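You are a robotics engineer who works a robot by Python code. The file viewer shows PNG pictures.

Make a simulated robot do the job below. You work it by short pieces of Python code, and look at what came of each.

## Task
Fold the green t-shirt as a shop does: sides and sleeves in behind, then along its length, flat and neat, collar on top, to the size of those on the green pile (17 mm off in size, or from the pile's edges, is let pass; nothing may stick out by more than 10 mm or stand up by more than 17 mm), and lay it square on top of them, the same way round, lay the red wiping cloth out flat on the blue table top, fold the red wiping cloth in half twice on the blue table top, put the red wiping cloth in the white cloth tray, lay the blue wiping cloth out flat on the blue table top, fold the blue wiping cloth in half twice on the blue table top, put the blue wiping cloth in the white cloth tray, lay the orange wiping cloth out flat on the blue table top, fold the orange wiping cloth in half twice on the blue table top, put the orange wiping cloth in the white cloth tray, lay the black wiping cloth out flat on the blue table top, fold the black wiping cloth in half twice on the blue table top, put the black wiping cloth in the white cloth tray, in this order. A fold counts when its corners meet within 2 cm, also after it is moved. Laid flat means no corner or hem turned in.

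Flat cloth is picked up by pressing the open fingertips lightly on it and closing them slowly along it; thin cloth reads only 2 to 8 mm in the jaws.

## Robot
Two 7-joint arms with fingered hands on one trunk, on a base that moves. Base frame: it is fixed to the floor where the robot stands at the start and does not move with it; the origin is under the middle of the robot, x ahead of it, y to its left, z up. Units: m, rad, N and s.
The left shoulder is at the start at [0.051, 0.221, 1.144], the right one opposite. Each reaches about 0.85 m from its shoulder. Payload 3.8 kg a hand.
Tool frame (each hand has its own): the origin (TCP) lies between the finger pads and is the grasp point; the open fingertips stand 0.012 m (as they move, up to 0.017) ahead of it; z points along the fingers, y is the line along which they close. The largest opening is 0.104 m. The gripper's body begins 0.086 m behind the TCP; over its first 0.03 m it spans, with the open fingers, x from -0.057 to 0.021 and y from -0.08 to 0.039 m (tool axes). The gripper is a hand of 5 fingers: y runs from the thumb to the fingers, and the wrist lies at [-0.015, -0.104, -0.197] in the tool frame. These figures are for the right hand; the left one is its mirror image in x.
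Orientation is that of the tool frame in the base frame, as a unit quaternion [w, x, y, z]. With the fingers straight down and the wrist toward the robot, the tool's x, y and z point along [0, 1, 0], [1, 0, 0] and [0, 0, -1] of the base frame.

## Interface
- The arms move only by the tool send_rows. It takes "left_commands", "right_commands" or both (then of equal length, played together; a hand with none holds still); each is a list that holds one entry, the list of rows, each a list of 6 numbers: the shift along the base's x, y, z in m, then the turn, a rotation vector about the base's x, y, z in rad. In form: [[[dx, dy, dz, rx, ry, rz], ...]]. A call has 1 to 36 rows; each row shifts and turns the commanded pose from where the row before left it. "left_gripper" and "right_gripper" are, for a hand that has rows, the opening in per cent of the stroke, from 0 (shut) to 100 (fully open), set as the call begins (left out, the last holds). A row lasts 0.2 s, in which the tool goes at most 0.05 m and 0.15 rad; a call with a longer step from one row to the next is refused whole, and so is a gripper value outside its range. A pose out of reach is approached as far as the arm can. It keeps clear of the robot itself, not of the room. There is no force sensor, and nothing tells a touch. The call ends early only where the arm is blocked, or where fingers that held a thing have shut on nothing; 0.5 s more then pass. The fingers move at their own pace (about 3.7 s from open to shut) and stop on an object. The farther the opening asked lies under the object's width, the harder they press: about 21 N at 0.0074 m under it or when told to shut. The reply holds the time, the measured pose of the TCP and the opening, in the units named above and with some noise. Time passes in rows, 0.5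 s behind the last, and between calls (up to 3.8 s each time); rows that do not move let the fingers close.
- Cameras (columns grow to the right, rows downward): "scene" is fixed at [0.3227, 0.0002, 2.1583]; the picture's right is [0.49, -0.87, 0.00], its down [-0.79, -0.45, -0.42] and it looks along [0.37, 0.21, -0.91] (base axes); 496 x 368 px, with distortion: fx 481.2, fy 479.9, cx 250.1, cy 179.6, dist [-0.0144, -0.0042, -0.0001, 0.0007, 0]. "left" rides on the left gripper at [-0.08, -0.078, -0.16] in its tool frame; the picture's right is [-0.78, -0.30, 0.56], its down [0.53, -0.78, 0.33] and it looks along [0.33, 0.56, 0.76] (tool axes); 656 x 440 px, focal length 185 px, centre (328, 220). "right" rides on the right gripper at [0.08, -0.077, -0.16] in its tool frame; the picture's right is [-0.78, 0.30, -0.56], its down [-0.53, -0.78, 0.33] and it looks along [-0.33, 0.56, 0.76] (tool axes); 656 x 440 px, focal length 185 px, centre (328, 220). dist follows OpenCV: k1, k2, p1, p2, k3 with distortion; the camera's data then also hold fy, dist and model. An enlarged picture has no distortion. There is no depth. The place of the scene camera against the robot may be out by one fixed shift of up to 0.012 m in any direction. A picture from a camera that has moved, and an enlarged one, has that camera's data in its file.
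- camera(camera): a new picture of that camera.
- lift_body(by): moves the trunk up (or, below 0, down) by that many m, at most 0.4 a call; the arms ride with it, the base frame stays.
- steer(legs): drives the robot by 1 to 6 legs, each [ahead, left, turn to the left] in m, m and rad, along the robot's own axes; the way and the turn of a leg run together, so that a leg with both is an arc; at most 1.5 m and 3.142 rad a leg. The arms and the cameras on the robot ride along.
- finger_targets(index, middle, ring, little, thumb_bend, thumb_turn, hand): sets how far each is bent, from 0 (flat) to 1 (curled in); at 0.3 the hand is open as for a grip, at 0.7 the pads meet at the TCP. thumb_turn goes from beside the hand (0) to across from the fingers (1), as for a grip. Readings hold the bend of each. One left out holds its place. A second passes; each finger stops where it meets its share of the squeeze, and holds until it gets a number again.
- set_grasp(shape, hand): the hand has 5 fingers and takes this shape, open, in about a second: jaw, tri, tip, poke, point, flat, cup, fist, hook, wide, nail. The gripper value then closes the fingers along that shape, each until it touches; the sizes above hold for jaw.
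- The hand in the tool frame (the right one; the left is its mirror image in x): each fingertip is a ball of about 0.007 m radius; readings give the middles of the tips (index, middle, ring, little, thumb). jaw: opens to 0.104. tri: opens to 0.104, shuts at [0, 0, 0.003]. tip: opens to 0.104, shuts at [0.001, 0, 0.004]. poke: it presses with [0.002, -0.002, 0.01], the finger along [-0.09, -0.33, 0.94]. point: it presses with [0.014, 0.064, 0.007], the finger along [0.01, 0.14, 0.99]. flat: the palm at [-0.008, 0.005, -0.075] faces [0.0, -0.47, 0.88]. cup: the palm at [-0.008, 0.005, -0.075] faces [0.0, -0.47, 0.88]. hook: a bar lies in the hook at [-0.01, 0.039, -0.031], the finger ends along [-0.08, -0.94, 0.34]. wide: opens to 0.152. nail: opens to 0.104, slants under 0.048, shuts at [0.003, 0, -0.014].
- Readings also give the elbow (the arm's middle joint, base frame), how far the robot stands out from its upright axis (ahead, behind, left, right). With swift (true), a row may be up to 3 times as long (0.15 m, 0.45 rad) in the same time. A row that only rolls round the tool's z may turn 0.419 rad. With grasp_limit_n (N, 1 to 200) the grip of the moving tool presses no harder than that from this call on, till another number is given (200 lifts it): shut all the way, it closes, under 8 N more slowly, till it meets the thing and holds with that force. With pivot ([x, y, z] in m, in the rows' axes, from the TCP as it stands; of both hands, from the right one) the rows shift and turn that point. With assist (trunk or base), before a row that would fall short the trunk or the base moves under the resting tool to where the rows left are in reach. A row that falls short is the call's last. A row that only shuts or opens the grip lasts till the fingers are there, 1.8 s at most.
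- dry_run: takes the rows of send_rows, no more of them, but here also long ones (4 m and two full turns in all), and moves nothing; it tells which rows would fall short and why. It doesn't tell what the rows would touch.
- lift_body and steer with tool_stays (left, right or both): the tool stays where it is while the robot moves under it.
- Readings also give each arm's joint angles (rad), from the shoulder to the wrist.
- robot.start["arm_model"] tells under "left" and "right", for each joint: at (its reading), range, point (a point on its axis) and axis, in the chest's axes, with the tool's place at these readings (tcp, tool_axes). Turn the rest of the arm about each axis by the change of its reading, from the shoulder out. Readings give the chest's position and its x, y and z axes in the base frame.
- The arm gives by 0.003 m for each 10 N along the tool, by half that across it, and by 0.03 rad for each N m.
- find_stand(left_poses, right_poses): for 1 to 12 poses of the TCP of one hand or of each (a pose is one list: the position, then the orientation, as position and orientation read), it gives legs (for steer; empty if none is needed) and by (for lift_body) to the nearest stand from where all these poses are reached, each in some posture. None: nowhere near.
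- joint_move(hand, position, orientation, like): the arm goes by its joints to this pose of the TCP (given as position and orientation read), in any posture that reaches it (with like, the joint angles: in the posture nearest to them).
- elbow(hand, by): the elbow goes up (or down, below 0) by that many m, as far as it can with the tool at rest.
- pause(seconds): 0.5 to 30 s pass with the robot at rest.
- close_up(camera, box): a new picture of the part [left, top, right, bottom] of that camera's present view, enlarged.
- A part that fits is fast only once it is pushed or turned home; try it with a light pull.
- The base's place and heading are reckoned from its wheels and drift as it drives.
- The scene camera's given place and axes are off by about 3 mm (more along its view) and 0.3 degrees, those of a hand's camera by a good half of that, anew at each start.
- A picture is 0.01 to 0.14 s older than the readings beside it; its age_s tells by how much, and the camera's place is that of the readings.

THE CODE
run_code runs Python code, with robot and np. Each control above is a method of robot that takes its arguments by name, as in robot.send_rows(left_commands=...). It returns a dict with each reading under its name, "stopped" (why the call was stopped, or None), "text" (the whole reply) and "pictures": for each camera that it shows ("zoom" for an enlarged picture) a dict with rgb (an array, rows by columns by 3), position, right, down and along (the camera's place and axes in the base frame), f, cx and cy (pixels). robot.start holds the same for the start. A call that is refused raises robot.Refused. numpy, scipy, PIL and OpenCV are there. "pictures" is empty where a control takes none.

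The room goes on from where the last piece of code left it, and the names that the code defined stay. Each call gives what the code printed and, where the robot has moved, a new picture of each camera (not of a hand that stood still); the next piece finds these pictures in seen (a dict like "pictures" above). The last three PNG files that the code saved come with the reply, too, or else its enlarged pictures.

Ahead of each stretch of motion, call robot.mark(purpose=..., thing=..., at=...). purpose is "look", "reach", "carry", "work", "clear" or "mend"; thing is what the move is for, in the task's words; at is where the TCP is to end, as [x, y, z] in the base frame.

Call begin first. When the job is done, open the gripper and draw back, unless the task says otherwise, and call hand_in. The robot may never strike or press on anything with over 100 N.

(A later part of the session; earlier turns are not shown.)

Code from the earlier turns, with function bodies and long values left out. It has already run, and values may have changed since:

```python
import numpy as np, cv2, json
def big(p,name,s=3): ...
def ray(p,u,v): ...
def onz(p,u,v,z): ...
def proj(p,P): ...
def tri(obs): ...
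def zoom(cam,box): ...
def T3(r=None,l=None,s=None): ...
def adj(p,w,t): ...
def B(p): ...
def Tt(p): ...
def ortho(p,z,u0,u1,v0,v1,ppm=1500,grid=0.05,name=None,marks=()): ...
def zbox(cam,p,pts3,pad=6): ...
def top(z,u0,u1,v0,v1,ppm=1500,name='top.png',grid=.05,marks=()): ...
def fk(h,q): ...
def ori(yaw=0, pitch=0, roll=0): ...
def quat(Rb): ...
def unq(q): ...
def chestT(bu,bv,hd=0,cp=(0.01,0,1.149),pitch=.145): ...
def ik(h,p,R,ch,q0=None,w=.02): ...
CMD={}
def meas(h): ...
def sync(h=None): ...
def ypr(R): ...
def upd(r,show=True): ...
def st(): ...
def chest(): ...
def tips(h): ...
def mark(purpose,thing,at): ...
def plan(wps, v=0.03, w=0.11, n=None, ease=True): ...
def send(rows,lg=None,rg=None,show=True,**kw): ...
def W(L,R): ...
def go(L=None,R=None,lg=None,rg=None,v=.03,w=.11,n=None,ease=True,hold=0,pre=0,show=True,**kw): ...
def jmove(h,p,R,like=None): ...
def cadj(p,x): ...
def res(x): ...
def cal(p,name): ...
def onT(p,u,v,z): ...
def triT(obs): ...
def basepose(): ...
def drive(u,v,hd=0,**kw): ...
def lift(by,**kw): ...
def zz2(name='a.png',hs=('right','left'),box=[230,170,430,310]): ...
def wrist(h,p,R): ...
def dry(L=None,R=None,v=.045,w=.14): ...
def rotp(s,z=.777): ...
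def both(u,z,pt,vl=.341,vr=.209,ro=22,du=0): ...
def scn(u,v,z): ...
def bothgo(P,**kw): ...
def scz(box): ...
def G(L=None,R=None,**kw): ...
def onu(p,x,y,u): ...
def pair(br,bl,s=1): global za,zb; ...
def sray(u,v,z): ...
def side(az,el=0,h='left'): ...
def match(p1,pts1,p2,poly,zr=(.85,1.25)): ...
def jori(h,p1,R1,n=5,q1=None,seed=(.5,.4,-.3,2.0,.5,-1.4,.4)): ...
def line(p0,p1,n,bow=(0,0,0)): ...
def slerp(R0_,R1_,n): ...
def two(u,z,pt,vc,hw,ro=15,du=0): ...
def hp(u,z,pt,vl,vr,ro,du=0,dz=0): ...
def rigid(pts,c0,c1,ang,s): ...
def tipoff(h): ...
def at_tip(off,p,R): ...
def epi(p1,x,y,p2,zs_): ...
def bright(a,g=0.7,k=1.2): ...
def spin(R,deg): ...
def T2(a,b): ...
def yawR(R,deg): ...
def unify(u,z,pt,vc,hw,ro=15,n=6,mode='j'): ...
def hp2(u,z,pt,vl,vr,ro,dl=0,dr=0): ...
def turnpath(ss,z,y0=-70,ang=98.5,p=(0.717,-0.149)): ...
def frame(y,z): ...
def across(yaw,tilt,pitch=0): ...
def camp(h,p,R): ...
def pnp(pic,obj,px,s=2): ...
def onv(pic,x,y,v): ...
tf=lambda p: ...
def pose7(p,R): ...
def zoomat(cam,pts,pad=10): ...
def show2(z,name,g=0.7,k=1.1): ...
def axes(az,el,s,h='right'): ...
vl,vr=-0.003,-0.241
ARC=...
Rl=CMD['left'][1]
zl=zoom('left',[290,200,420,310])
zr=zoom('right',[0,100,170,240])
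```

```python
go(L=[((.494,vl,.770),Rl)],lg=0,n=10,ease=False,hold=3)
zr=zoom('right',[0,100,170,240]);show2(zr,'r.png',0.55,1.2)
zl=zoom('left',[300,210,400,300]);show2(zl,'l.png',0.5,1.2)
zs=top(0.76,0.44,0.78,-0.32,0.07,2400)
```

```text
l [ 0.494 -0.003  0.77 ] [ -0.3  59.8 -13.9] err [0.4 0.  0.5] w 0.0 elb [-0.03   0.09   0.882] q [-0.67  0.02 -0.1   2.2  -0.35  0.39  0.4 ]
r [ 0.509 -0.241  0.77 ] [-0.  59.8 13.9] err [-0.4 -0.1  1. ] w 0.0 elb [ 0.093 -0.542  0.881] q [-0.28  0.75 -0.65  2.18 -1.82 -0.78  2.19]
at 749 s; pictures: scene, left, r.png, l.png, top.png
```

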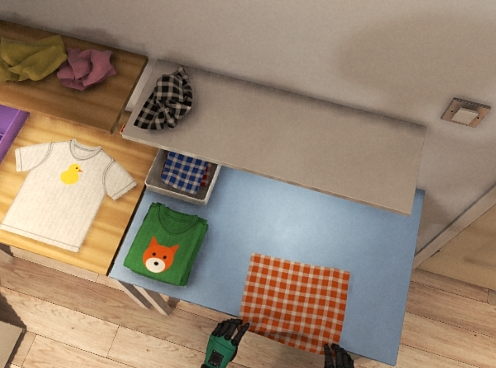

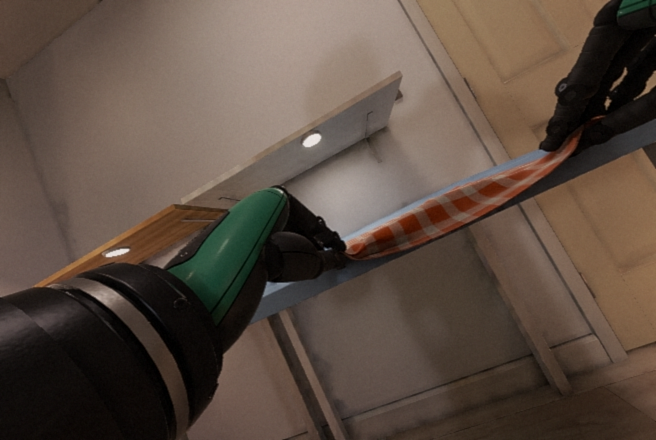

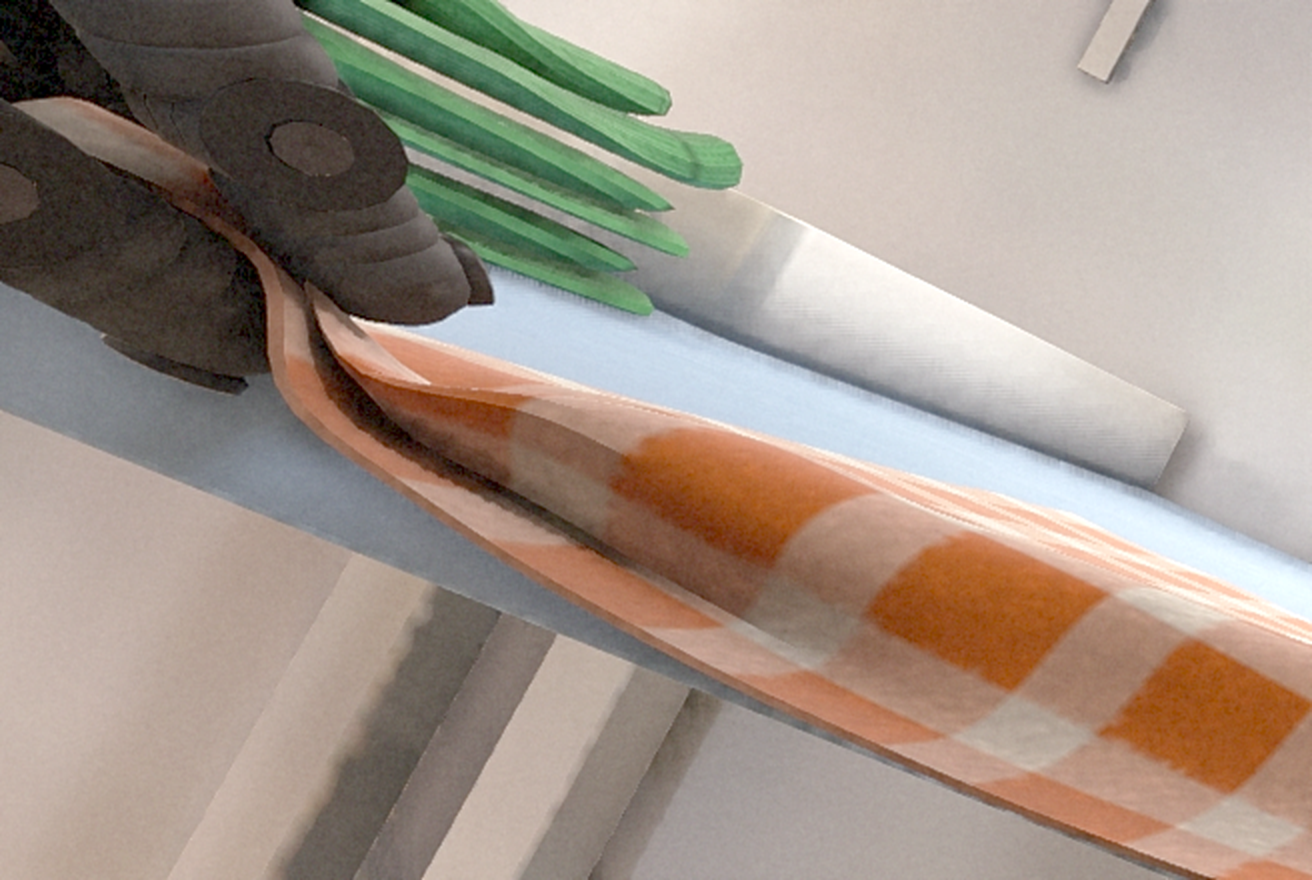

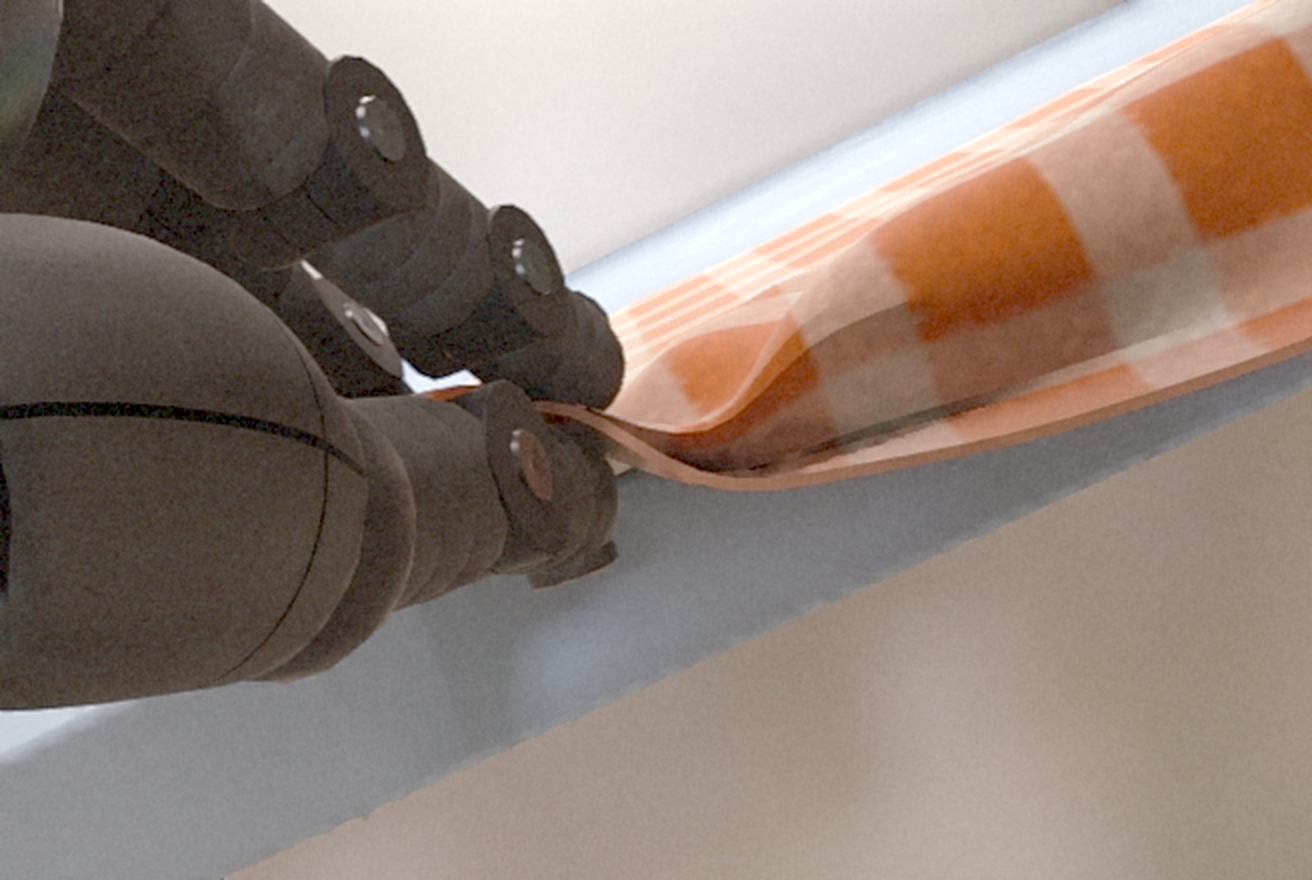

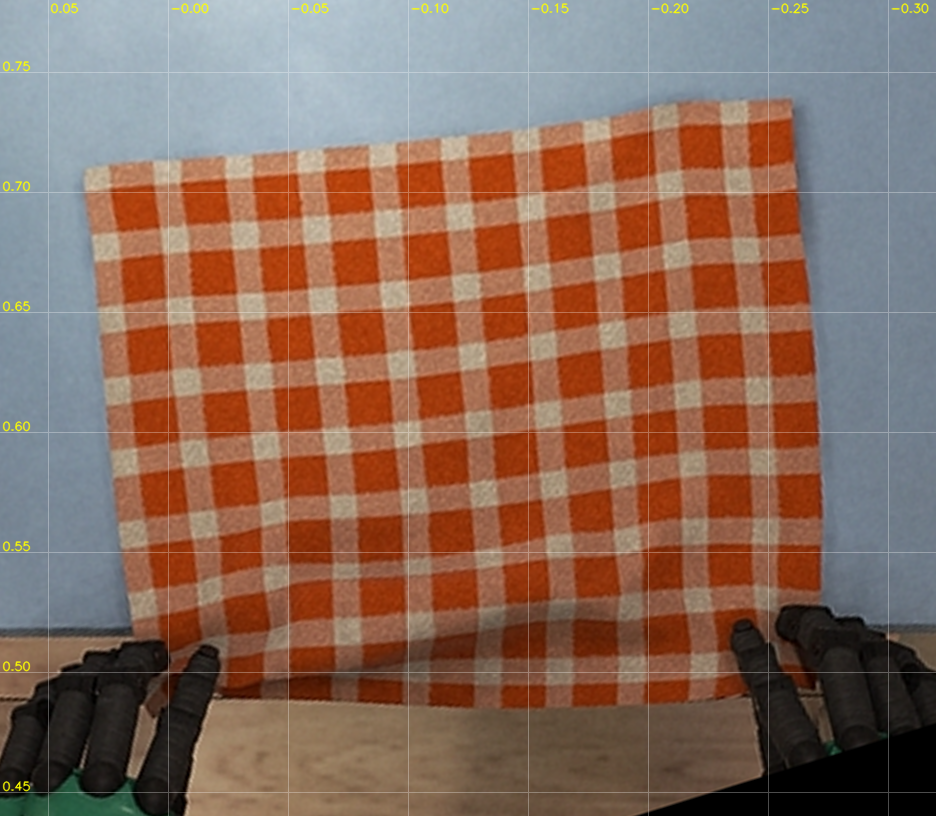

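```python
mark('mend','orange wiping cloth',(.722,-0.008,.769))
go(L=[((.485,vl,.768),Rl),((.462,vl,.765),Rl),((.462,vl,.80),Rl)],lg=28,pre=3,v=0.015,show=False)
G(L=[((.52,0.0,.83),ori(0,42,-14)),((.62,0.003,.82),ori(0,16,-14)),((.682,0.004,.79),ori(0,4,-12))],v=0.03)
print(np.round(tips('left'),3))
zs=top(0.76,0.44,0.78,-0.32,0.07,2400)
zl=zoom('left',[240,170,656,440]);show2(zl,'l.png',0.7)
```

```text
left hand would fall short: row 2, 3 (row 2: joint 4 at its end (1 is at the shoulder); short by 0.009 m and 0.052 rad; another posture of the arm reaches the last pose; with assist the robot looks for a place from which the rows are in reach)
Traceback (most recent call last):
  File "code287", line 3, in <module>
    G(L=[((.52,0.0,.83),ori(0,42,-14)),((.62,0.003,.82),ori(0,16,-14)),((.682,0.004,.79),ori(0,4,-12))],v=0.03)
    ~^^^^^^^^^^^^^^^^^^^^^^^^^^^^^^^^^^^^^^^^^^^^^^^^^^^^^^^^^^^^^^^^^^^^^^^^^^^^^^^^^^^^^^^^^^^^^^^^^^^^^^^^^^
  File "code66", line 3, in G
    if not dry(L,R): raise RuntimeError('dry')
                     ^^^^^^^^^^^^^^^^^^^^^^^^^
RuntimeError: dry
at 752 s; pictures: scene, left
```

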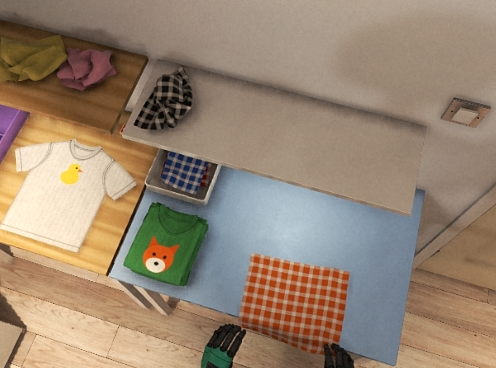

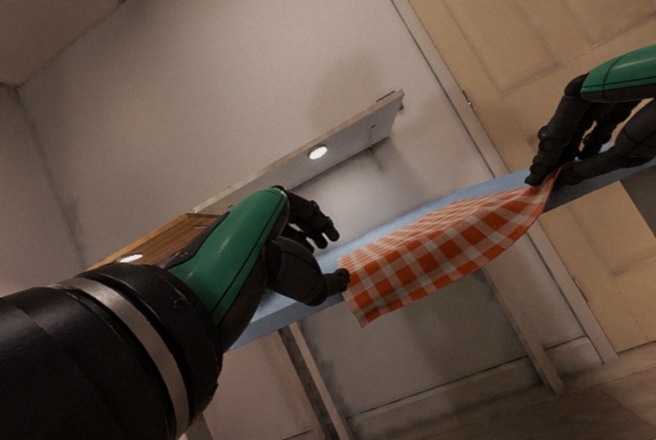

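```python
G(L=[((.53,0.0,.805),ori(0,54,-14)),((.61,0.003,.812),ori(0,32,-14)),((.67,0.004,.80),ori(0,10,-12)),((.684,0.004,.783),ori(0,2,-10))],v=0.03)
print(np.round(tips('left'),3))
zs=top(0.76,0.44,0.78,-0.32,0.07,2400)
zl=zoom('left',[240,170,656,440]);show2(zl,'l.png',0.7)
```

```text
dry ok
l [0.685 0.004 0.783] [  0.    1.9 -10. ] err [ 0.7 -0.4  0.3] w 0.0302 elb [0.298 0.173 0.838] q [ 0.56  0.33 -0.33  1.87  0.31 -1.39  0.49]
r [ 0.509 -0.241  0.77 ] [-0.  59.8 13.9] err [-0.2 -0.1  0.9] w 0.0 elb [ 0.093 -0.542  0.881] q [-0.28  0.75 -0.65  2.18 -1.82 -0.78  2.19]
[[ 0.706 -0.004  0.782]
 [ 0.707  0.013  0.778]
 [ 0.707  0.031  0.779]
 [ 0.708  0.047  0.789]
 [ 0.663  0.003  0.779]]
at 755 s; pictures: scene, left, top.png, l.png
```

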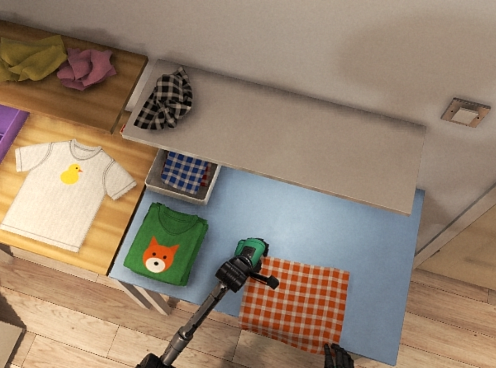

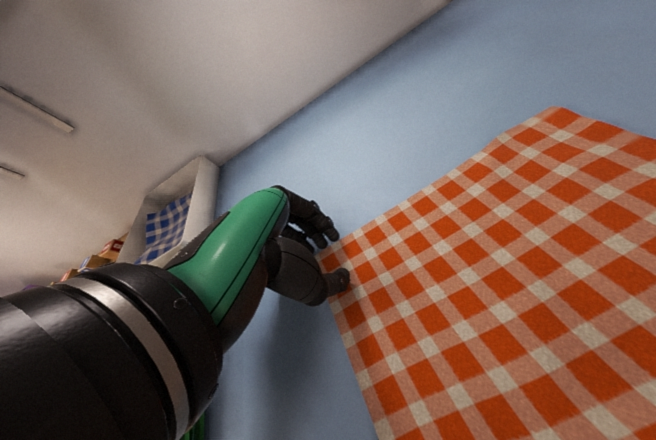

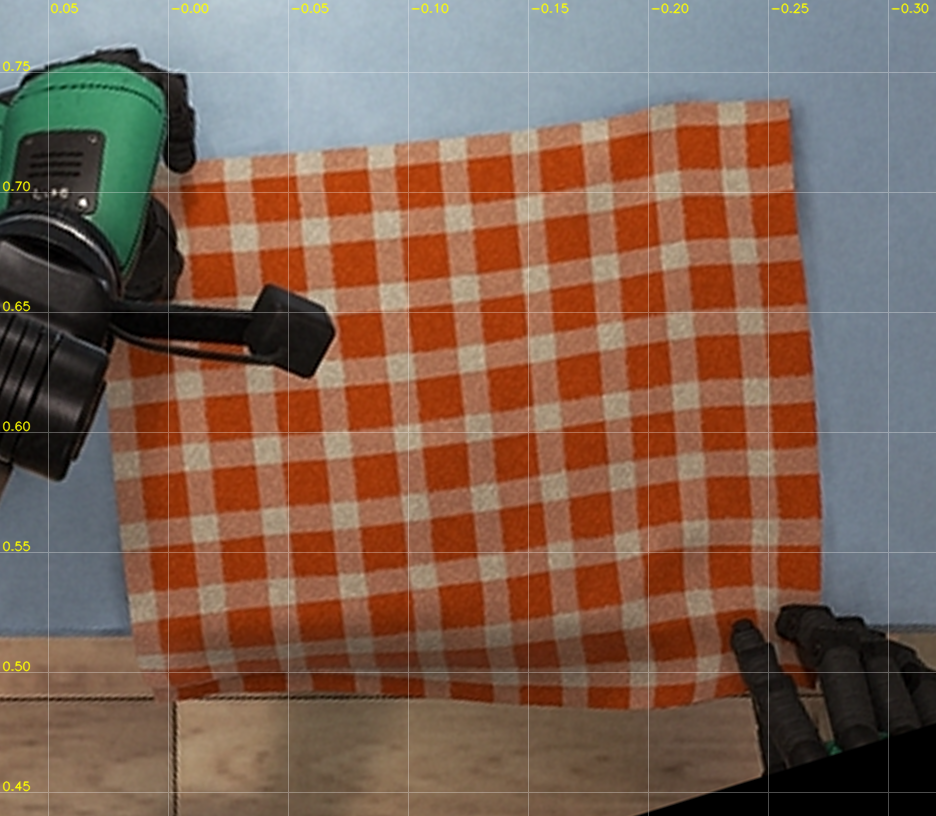

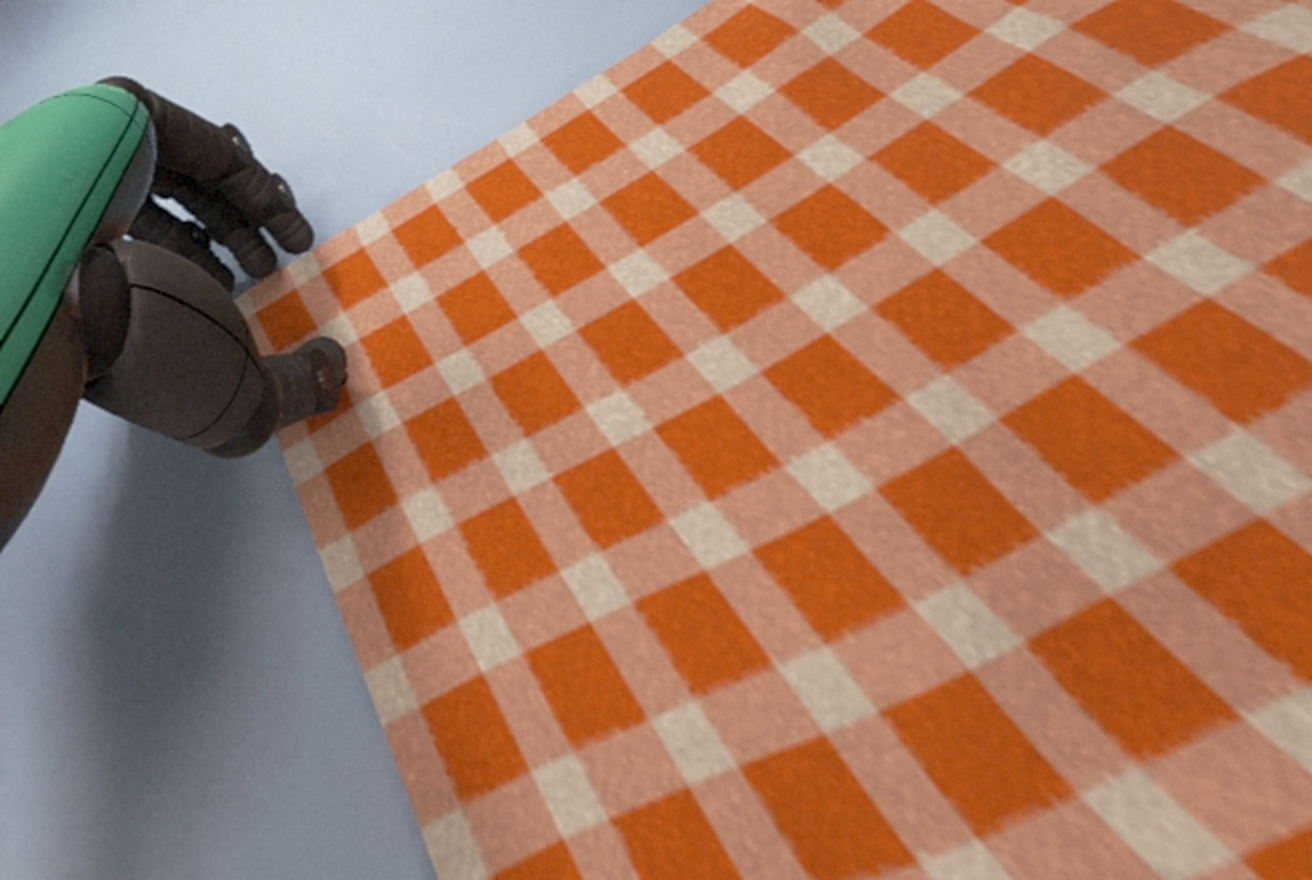

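```python
go(L=[((.676,0.002,.7695),ori(0,0,-8))],v=0.008,show=False)
print(np.round(tips('left'),3))
go(L=[((.710,-0.009,.7695),ori(-6,0,-8)),((.710,-0.009,.79),ori(-6,3,-9))],v=0.01)
zs=top(0.76,0.44,0.78,-0.32,0.07,2400)
zr=zoom('right',[30,80,400,340]);show2(zr,'r.png',0.7)
```

```text
[[ 0.699 -0.004  0.77 ]
 [ 0.699  0.013  0.767]
 [ 0.699  0.03   0.769]
 [ 0.701  0.046  0.778]
 [ 0.656  0.002  0.768]]
l [ 0.711 -0.009  0.791] [-6.1  2.8 -8.9] err [0.5 0.3 0.6] w 0.0302 elb [0.322 0.167 0.85 ] q [ 0.66  0.31 -0.36  1.75  0.38 -1.35  0.37]
r [ 0.509 -0.241  0.77 ] [-0.  59.8 13.9] err [-0.2 -0.1  1. ] w 0.0 elb [ 0.093 -0.542  0.881] q [-0.28  0.75 -0.65  2.18 -1.82 -0.78  2.19]
at 758 s; pictures: scene, left, top.png, r.png
```

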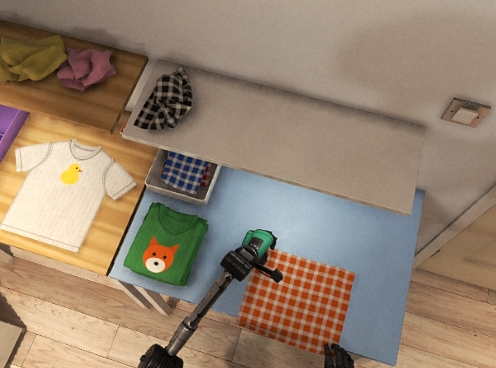

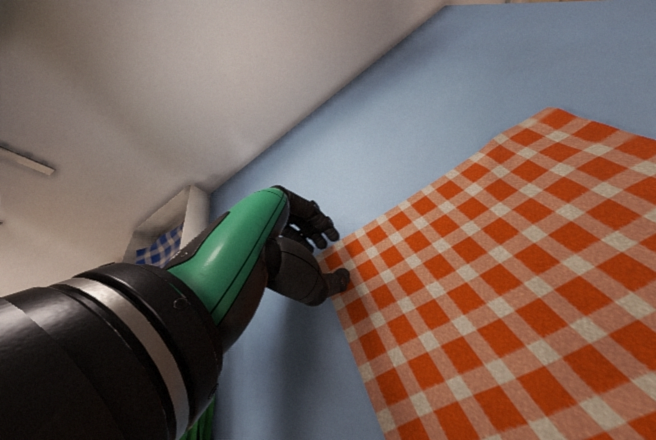

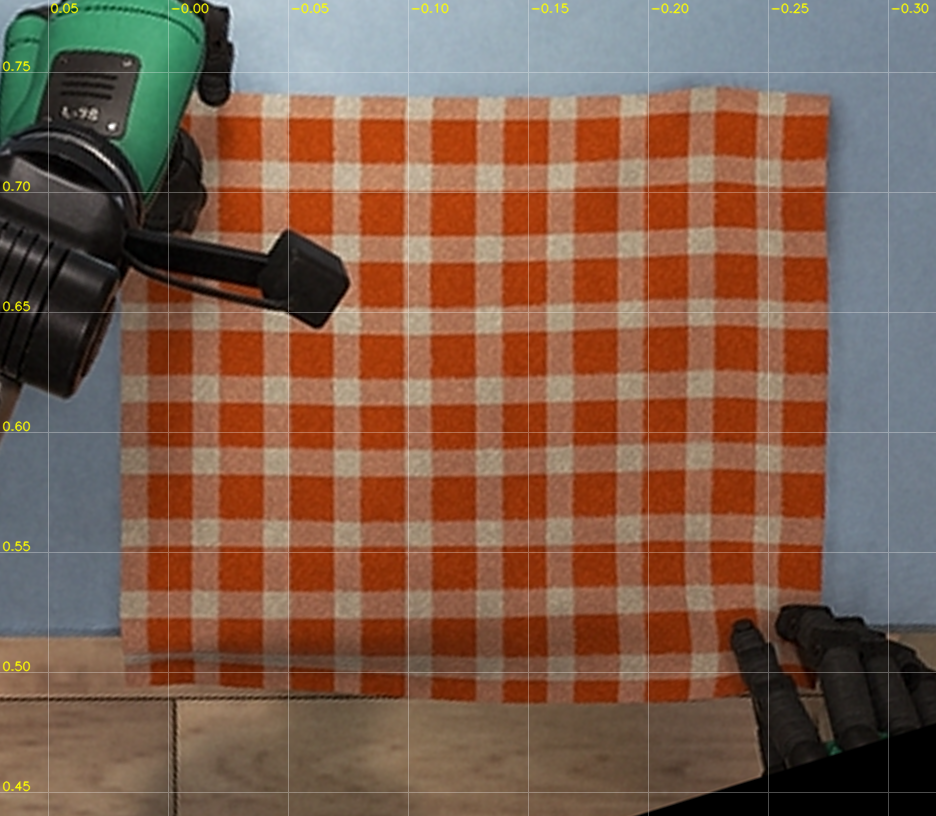

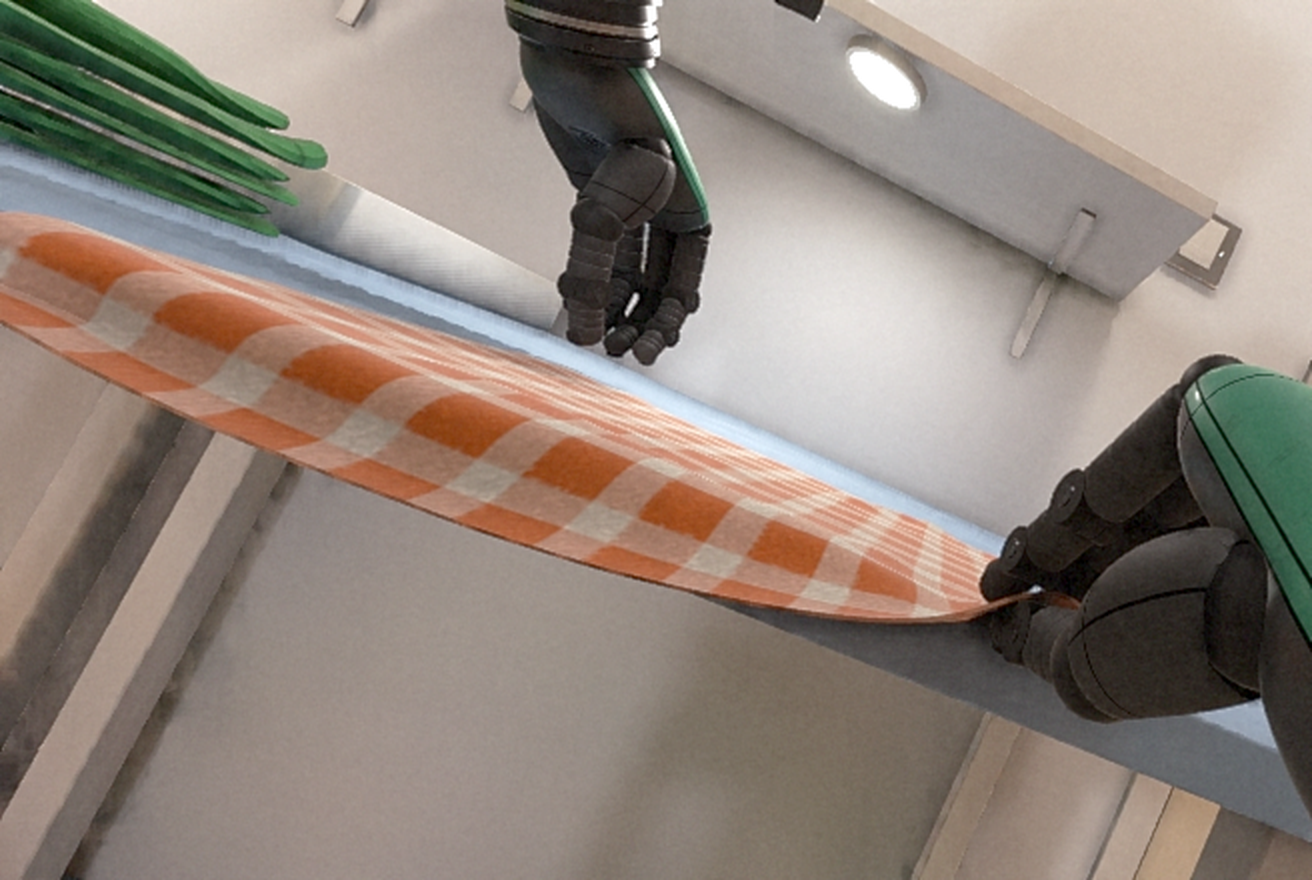

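```python
vl=-0.005; Rl=ori(0,60,-14)
mark('reach','orange wiping cloth',(.50,vl,.768))
G(L=[((.61,vl,.818),ori(0,32,-14)),((.53,vl,.805),ori(0,52,-14)),((.485,vl,.778),ori(0,59,-14)),((.487,vl,.750),Rl),((.518,vl,.747),Rl)],lg=52,v=0.03,show=False)
go(L=[((.516,vl,.765),Rl),((.511,vl,.785),Rl)],v=0.01,show=False)
print(np.round(tips('left'),3))
zr=zoom('right',[0,70,200,240]);show2(zr,'r.png',0.55,1.2)
zl=zoom('left',[290,220,420,330]);show2(zl,'l.png',0.5,1.2)
```

```text
dry ok
[[ 0.531 -0.01   0.814]
 [ 0.534  0.005  0.812]
 [ 0.534  0.023  0.813]
 [ 0.528  0.039  0.818]
 [ 0.496 -0.005  0.754]]
at 762 s; pictures: scene, left, r.png, l.png
```

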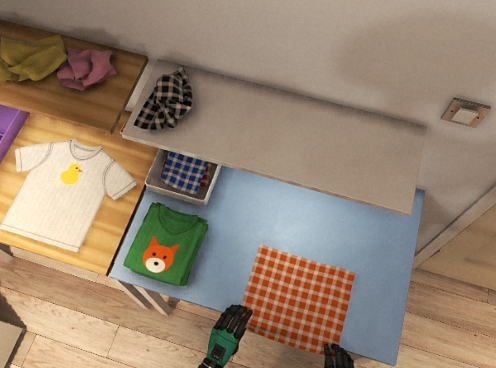

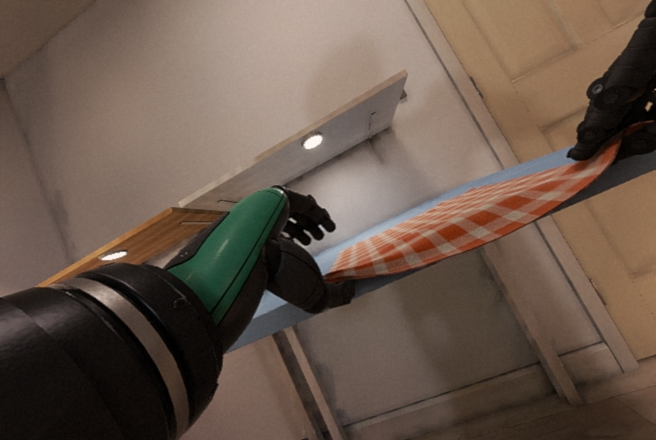

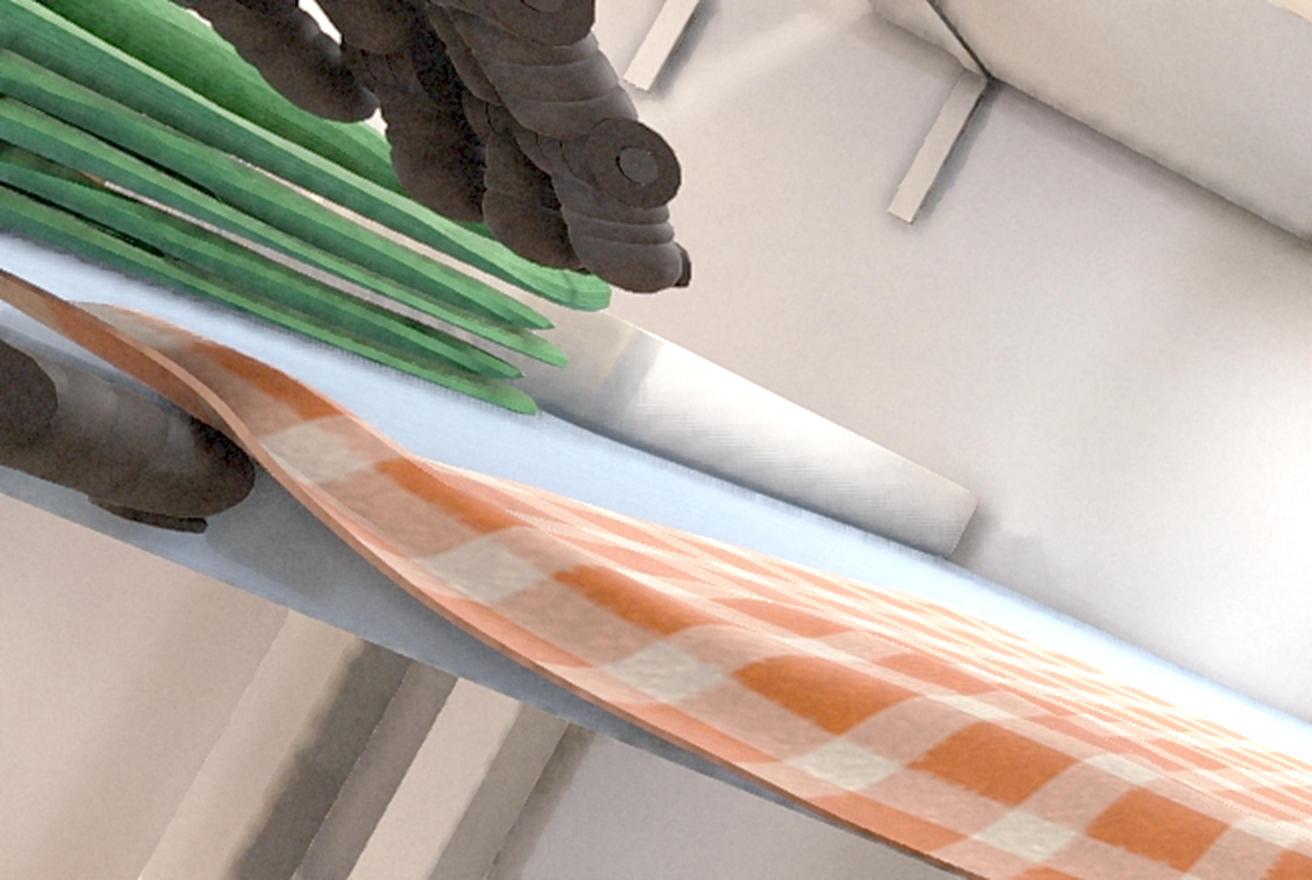

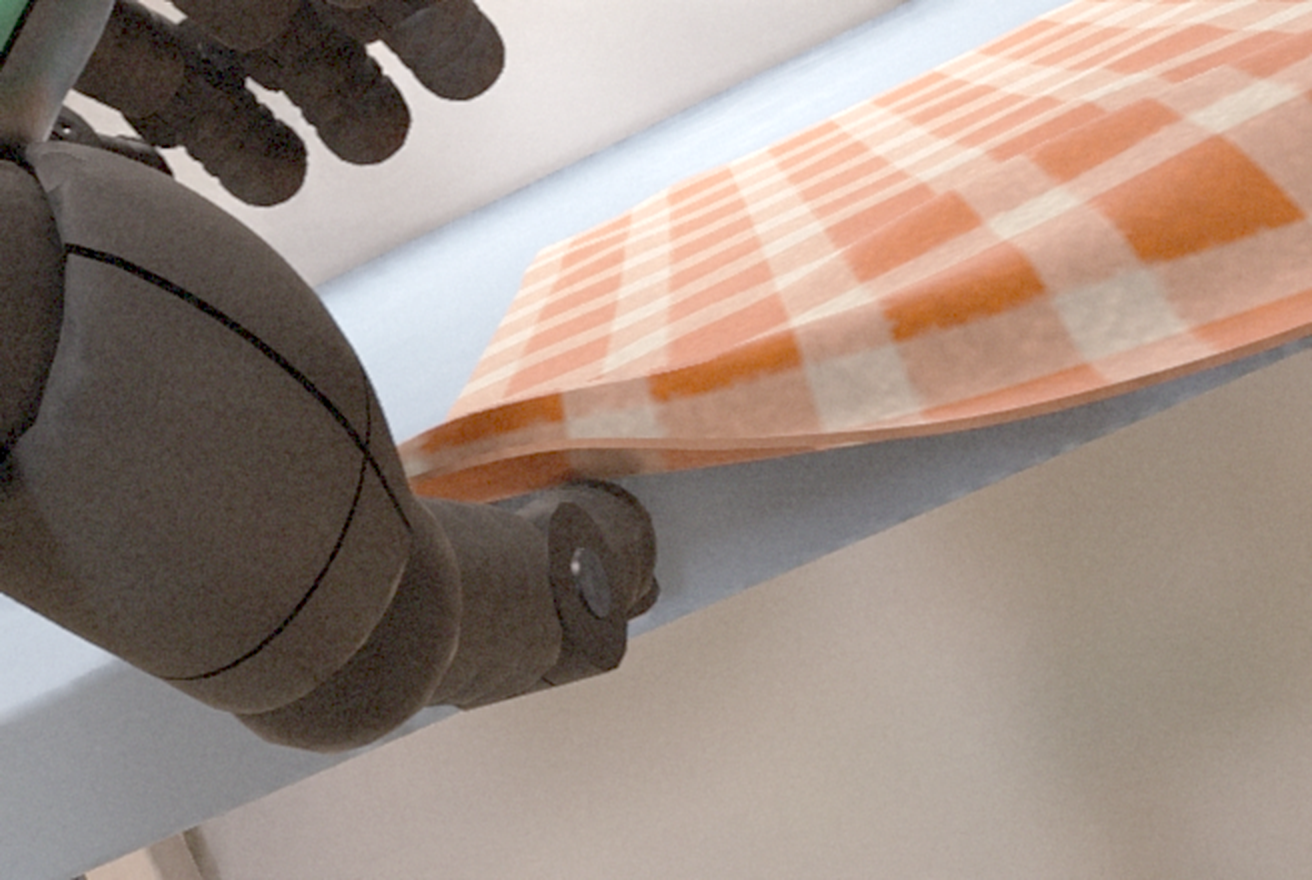

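```python
import inspect
st()
print(tips('left')); print(tips('right'))
try: print(ARC)
except Exception as e: print(e)
zr=zoom('right',[0,100,170,240]); show2(zr,'zr.png')
zl=zoom('left',[200,150,460,400]); show2(zl,'zl.png')
top(0.757,0.45,0.80,-0.33,0.08,2000,'top.png')
```

```text
l [ 0.511 -0.004  0.786] [  0.2  59.8 -14.2] err [0.1 0.7 0.8] w 0.0526 elb [-0.021  0.092  0.873] q [-0.62  0.03 -0.11  2.23 -0.37  0.31  0.43]
r [ 0.509 -0.241  0.77 ] [-0.  59.9 13.9] err [-0.4 -0.1  1. ] w 0.0 elb [ 0.093 -0.542  0.881] q [-0.28  0.75 -0.65  2.17 -1.82 -0.78  2.19]
[[ 0.531 -0.01   0.814]
 [ 0.534  0.005  0.812]
 [ 0.534  0.023  0.813]
 [ 0.528  0.039  0.818]
 [ 0.496 -0.005  0.754]]
[[ 0.511 -0.234  0.769]
 [ 0.517 -0.253  0.768]
 [ 0.515 -0.267  0.766]
 [ 0.508 -0.286  0.773]
 [ 0.508 -0.243  0.76 ]]
[(((0.52, -0.003, 0.79), array([[ 0.198,  0.574,  0.795],
       [ 0.97 ,  0.   , -0.242],
       [-0.139,  0.819, -0.557]])), ((0.52, -0.241, 0.79), array([[-0.198,  0.574,  0.795],
       [ 0.97 ,  0.   ,  0.242],
       [ 0.139,  0.819, -0.557]]))), (((0.55, -0.003, 0.818), array([[ 0.162,  0.743,  0.649],
       [ 0.97 ,  0.   , -0.242],
       [-0.18 ,  0.669, -0.721]])), ((0.55, -0.241, 0.818), array([[-0.162,  0.743,  0.649],
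       [ 0.97 ,  0.   ,  0.242],
       [ 0.18 ,  0.669, -0.721]]))), (((0.595, -0.003, 0.842), array([[ 0.083,  0.94 ,  0.332],
       [ 0.97 ,  0.   , -0.242],
       [-0.227,  0.342, -0.912]])), ((0.595, -0.241, 0.842), array([[-0.083,  0.94 ,  0.332],
       [ 0.97 ,  0.   ,  0.242],
       [ 0.227,  0.342, -0.912]]))), (((0.645, -0.003, 0.835), array([[-0.008,  0.999, -0.034],
       [ 0.97 ,  0.   , -0.242],
       [-0.242, -0.035, -0.97 ]])), ((0.645, -0.241, 0.835), array([[ 0.008,  0.999, -0.034],
       [ 0.97 ,  0.   ,  0.242],
       [ 0.242, -0.035, -0.97 ]]))), (((0.685, -0.003, 0.805), array([[-0.075,  0.951, -0.3  ],
       [ 0.97 ,  0.   , -0.242],
       [-0.23 , -0.309, -0.923]])), ((0.685, -0.241, 0.805), array([[ 0.075,  0.951, -0.3  ],
       [ 0.97 ,  0.   ,  0.242],
       [ 0.23 , -0.309, -0.923]]))), (((0.7, -0.003, 0.79), array([[-0.098,  0.914, -0.395],
       [ 0.97 ,  0.   , -0.242],
       [-0.221, -0.407, -0.886]])), ((0.7, -0.241, 0.79), array([[ 0.098,  0.914, -0.395],
       [ 0.97 ,  0.   ,  0.242],
       [ 0.221, -0.407, -0.886]])))]
at 762 s; pictures: zr.png, zl.png, top.png
```

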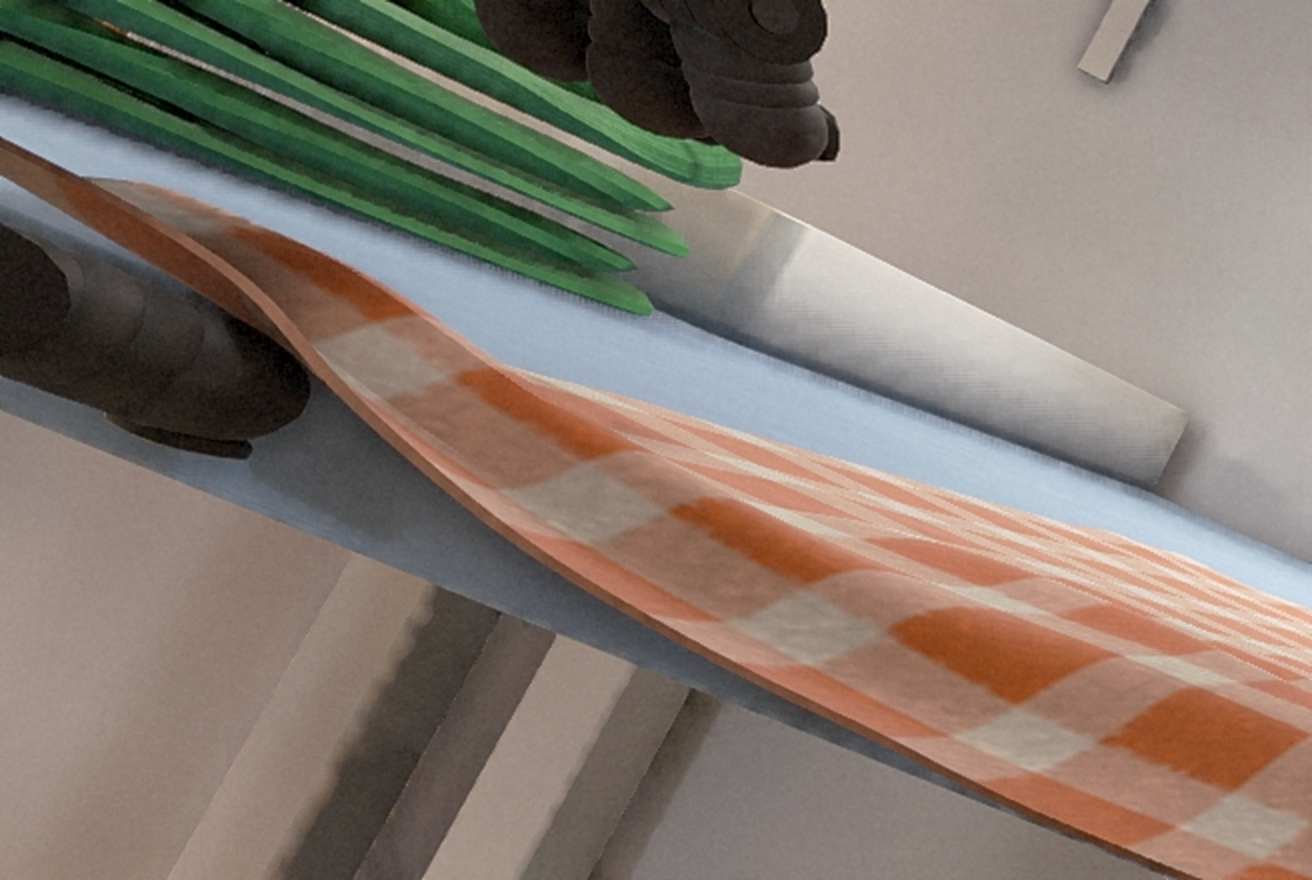

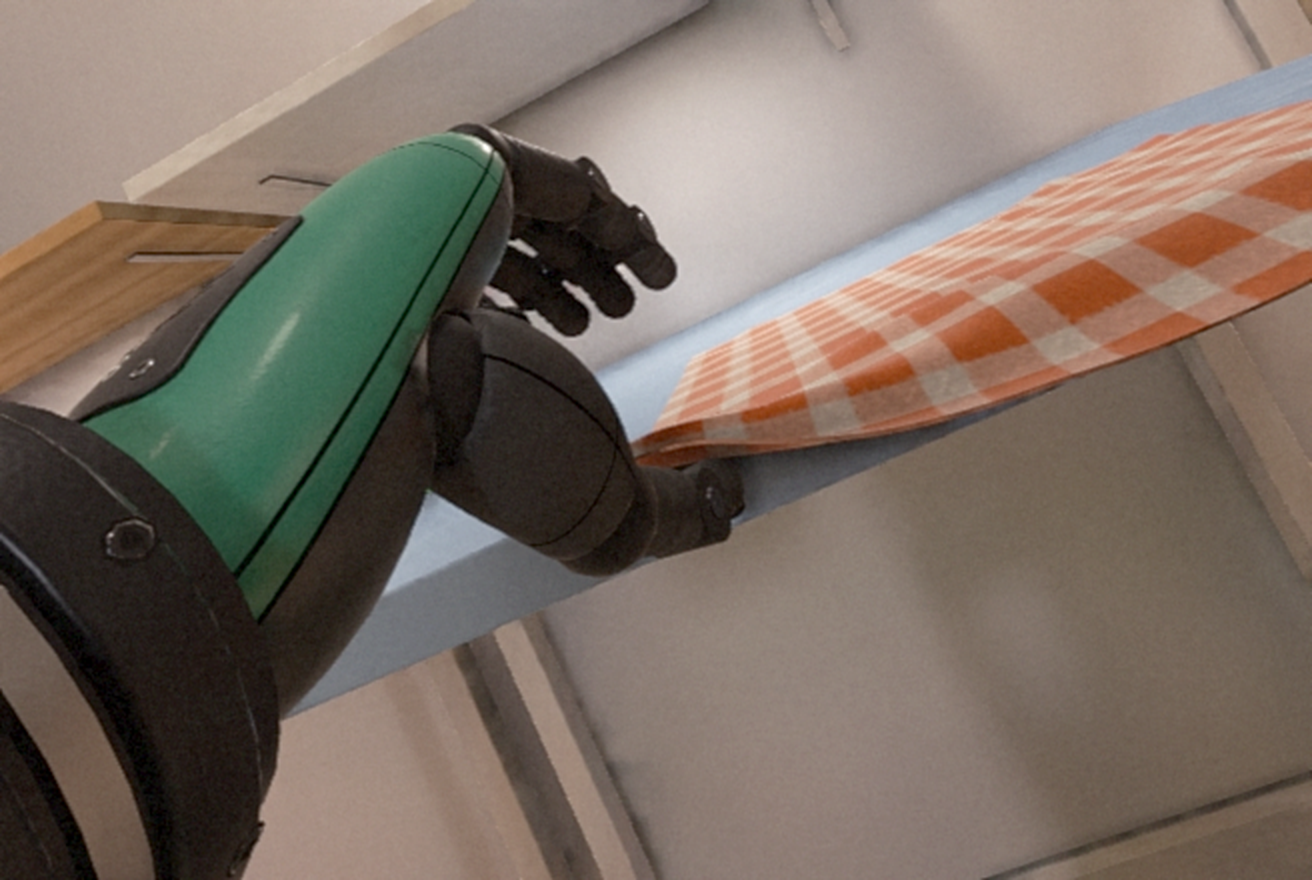

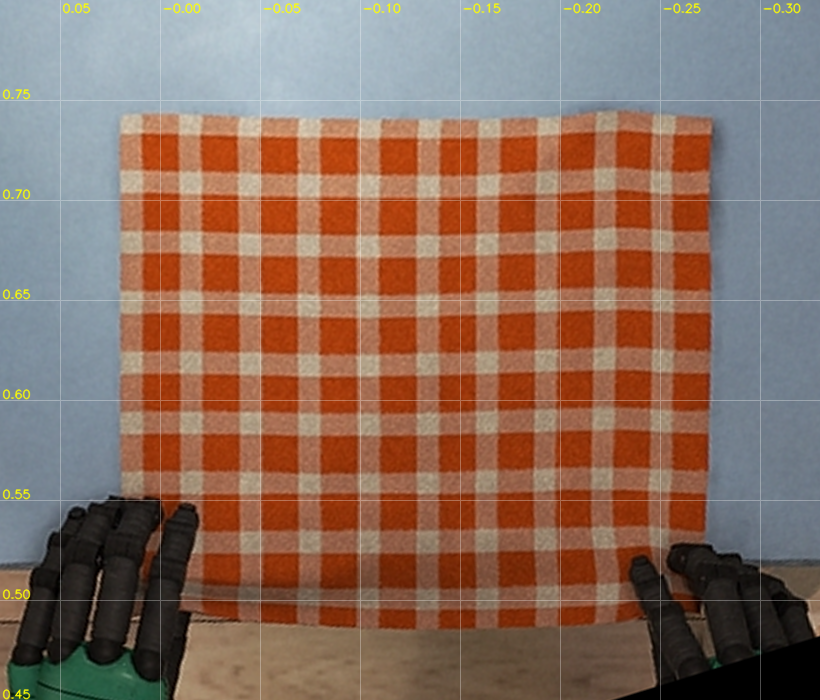

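```python
mark('work','orange wiping cloth',(0.499,-0.005,0.768))
Rl=ori(0,60,-14)
go(L=[((0.499,-0.005,0.768),Rl)],lg=0,n=9,ease=False,hold=3)
print(tips('left'))
zr=zoom('right',[0,100,170,240]); show2(zr,'zr.png')
zl=zoom('left',[280,200,440,340]); show2(zl,'zl.png')
top(0.757,0.45,0.80,-0.33,0.08,2000,'top.png')
```

```text
l [ 0.499 -0.005  0.768] [  0.5  59.9 -14.5] err [0.2 0.1 0.5] w 0.0 elb [-0.026  0.085  0.878] q [-0.65  0.01 -0.1   2.19 -0.36  0.39  0.41]
r [ 0.509 -0.241  0.77 ] [-0.  59.8 13.9] err [-0.3  0.   1. ] w 0.0 elb [ 0.093 -0.542  0.881] q [-0.28  0.75 -0.65  2.17 -1.82 -0.78  2.19]
[[ 0.502 -0.012  0.769]
 [ 0.506  0.003  0.766]
 [ 0.506  0.022  0.764]
 [ 0.497  0.039  0.772]
 [ 0.499 -0.006  0.761]]
at 765 s; pictures: scene, left, zr.png, zl.png, top.png
```

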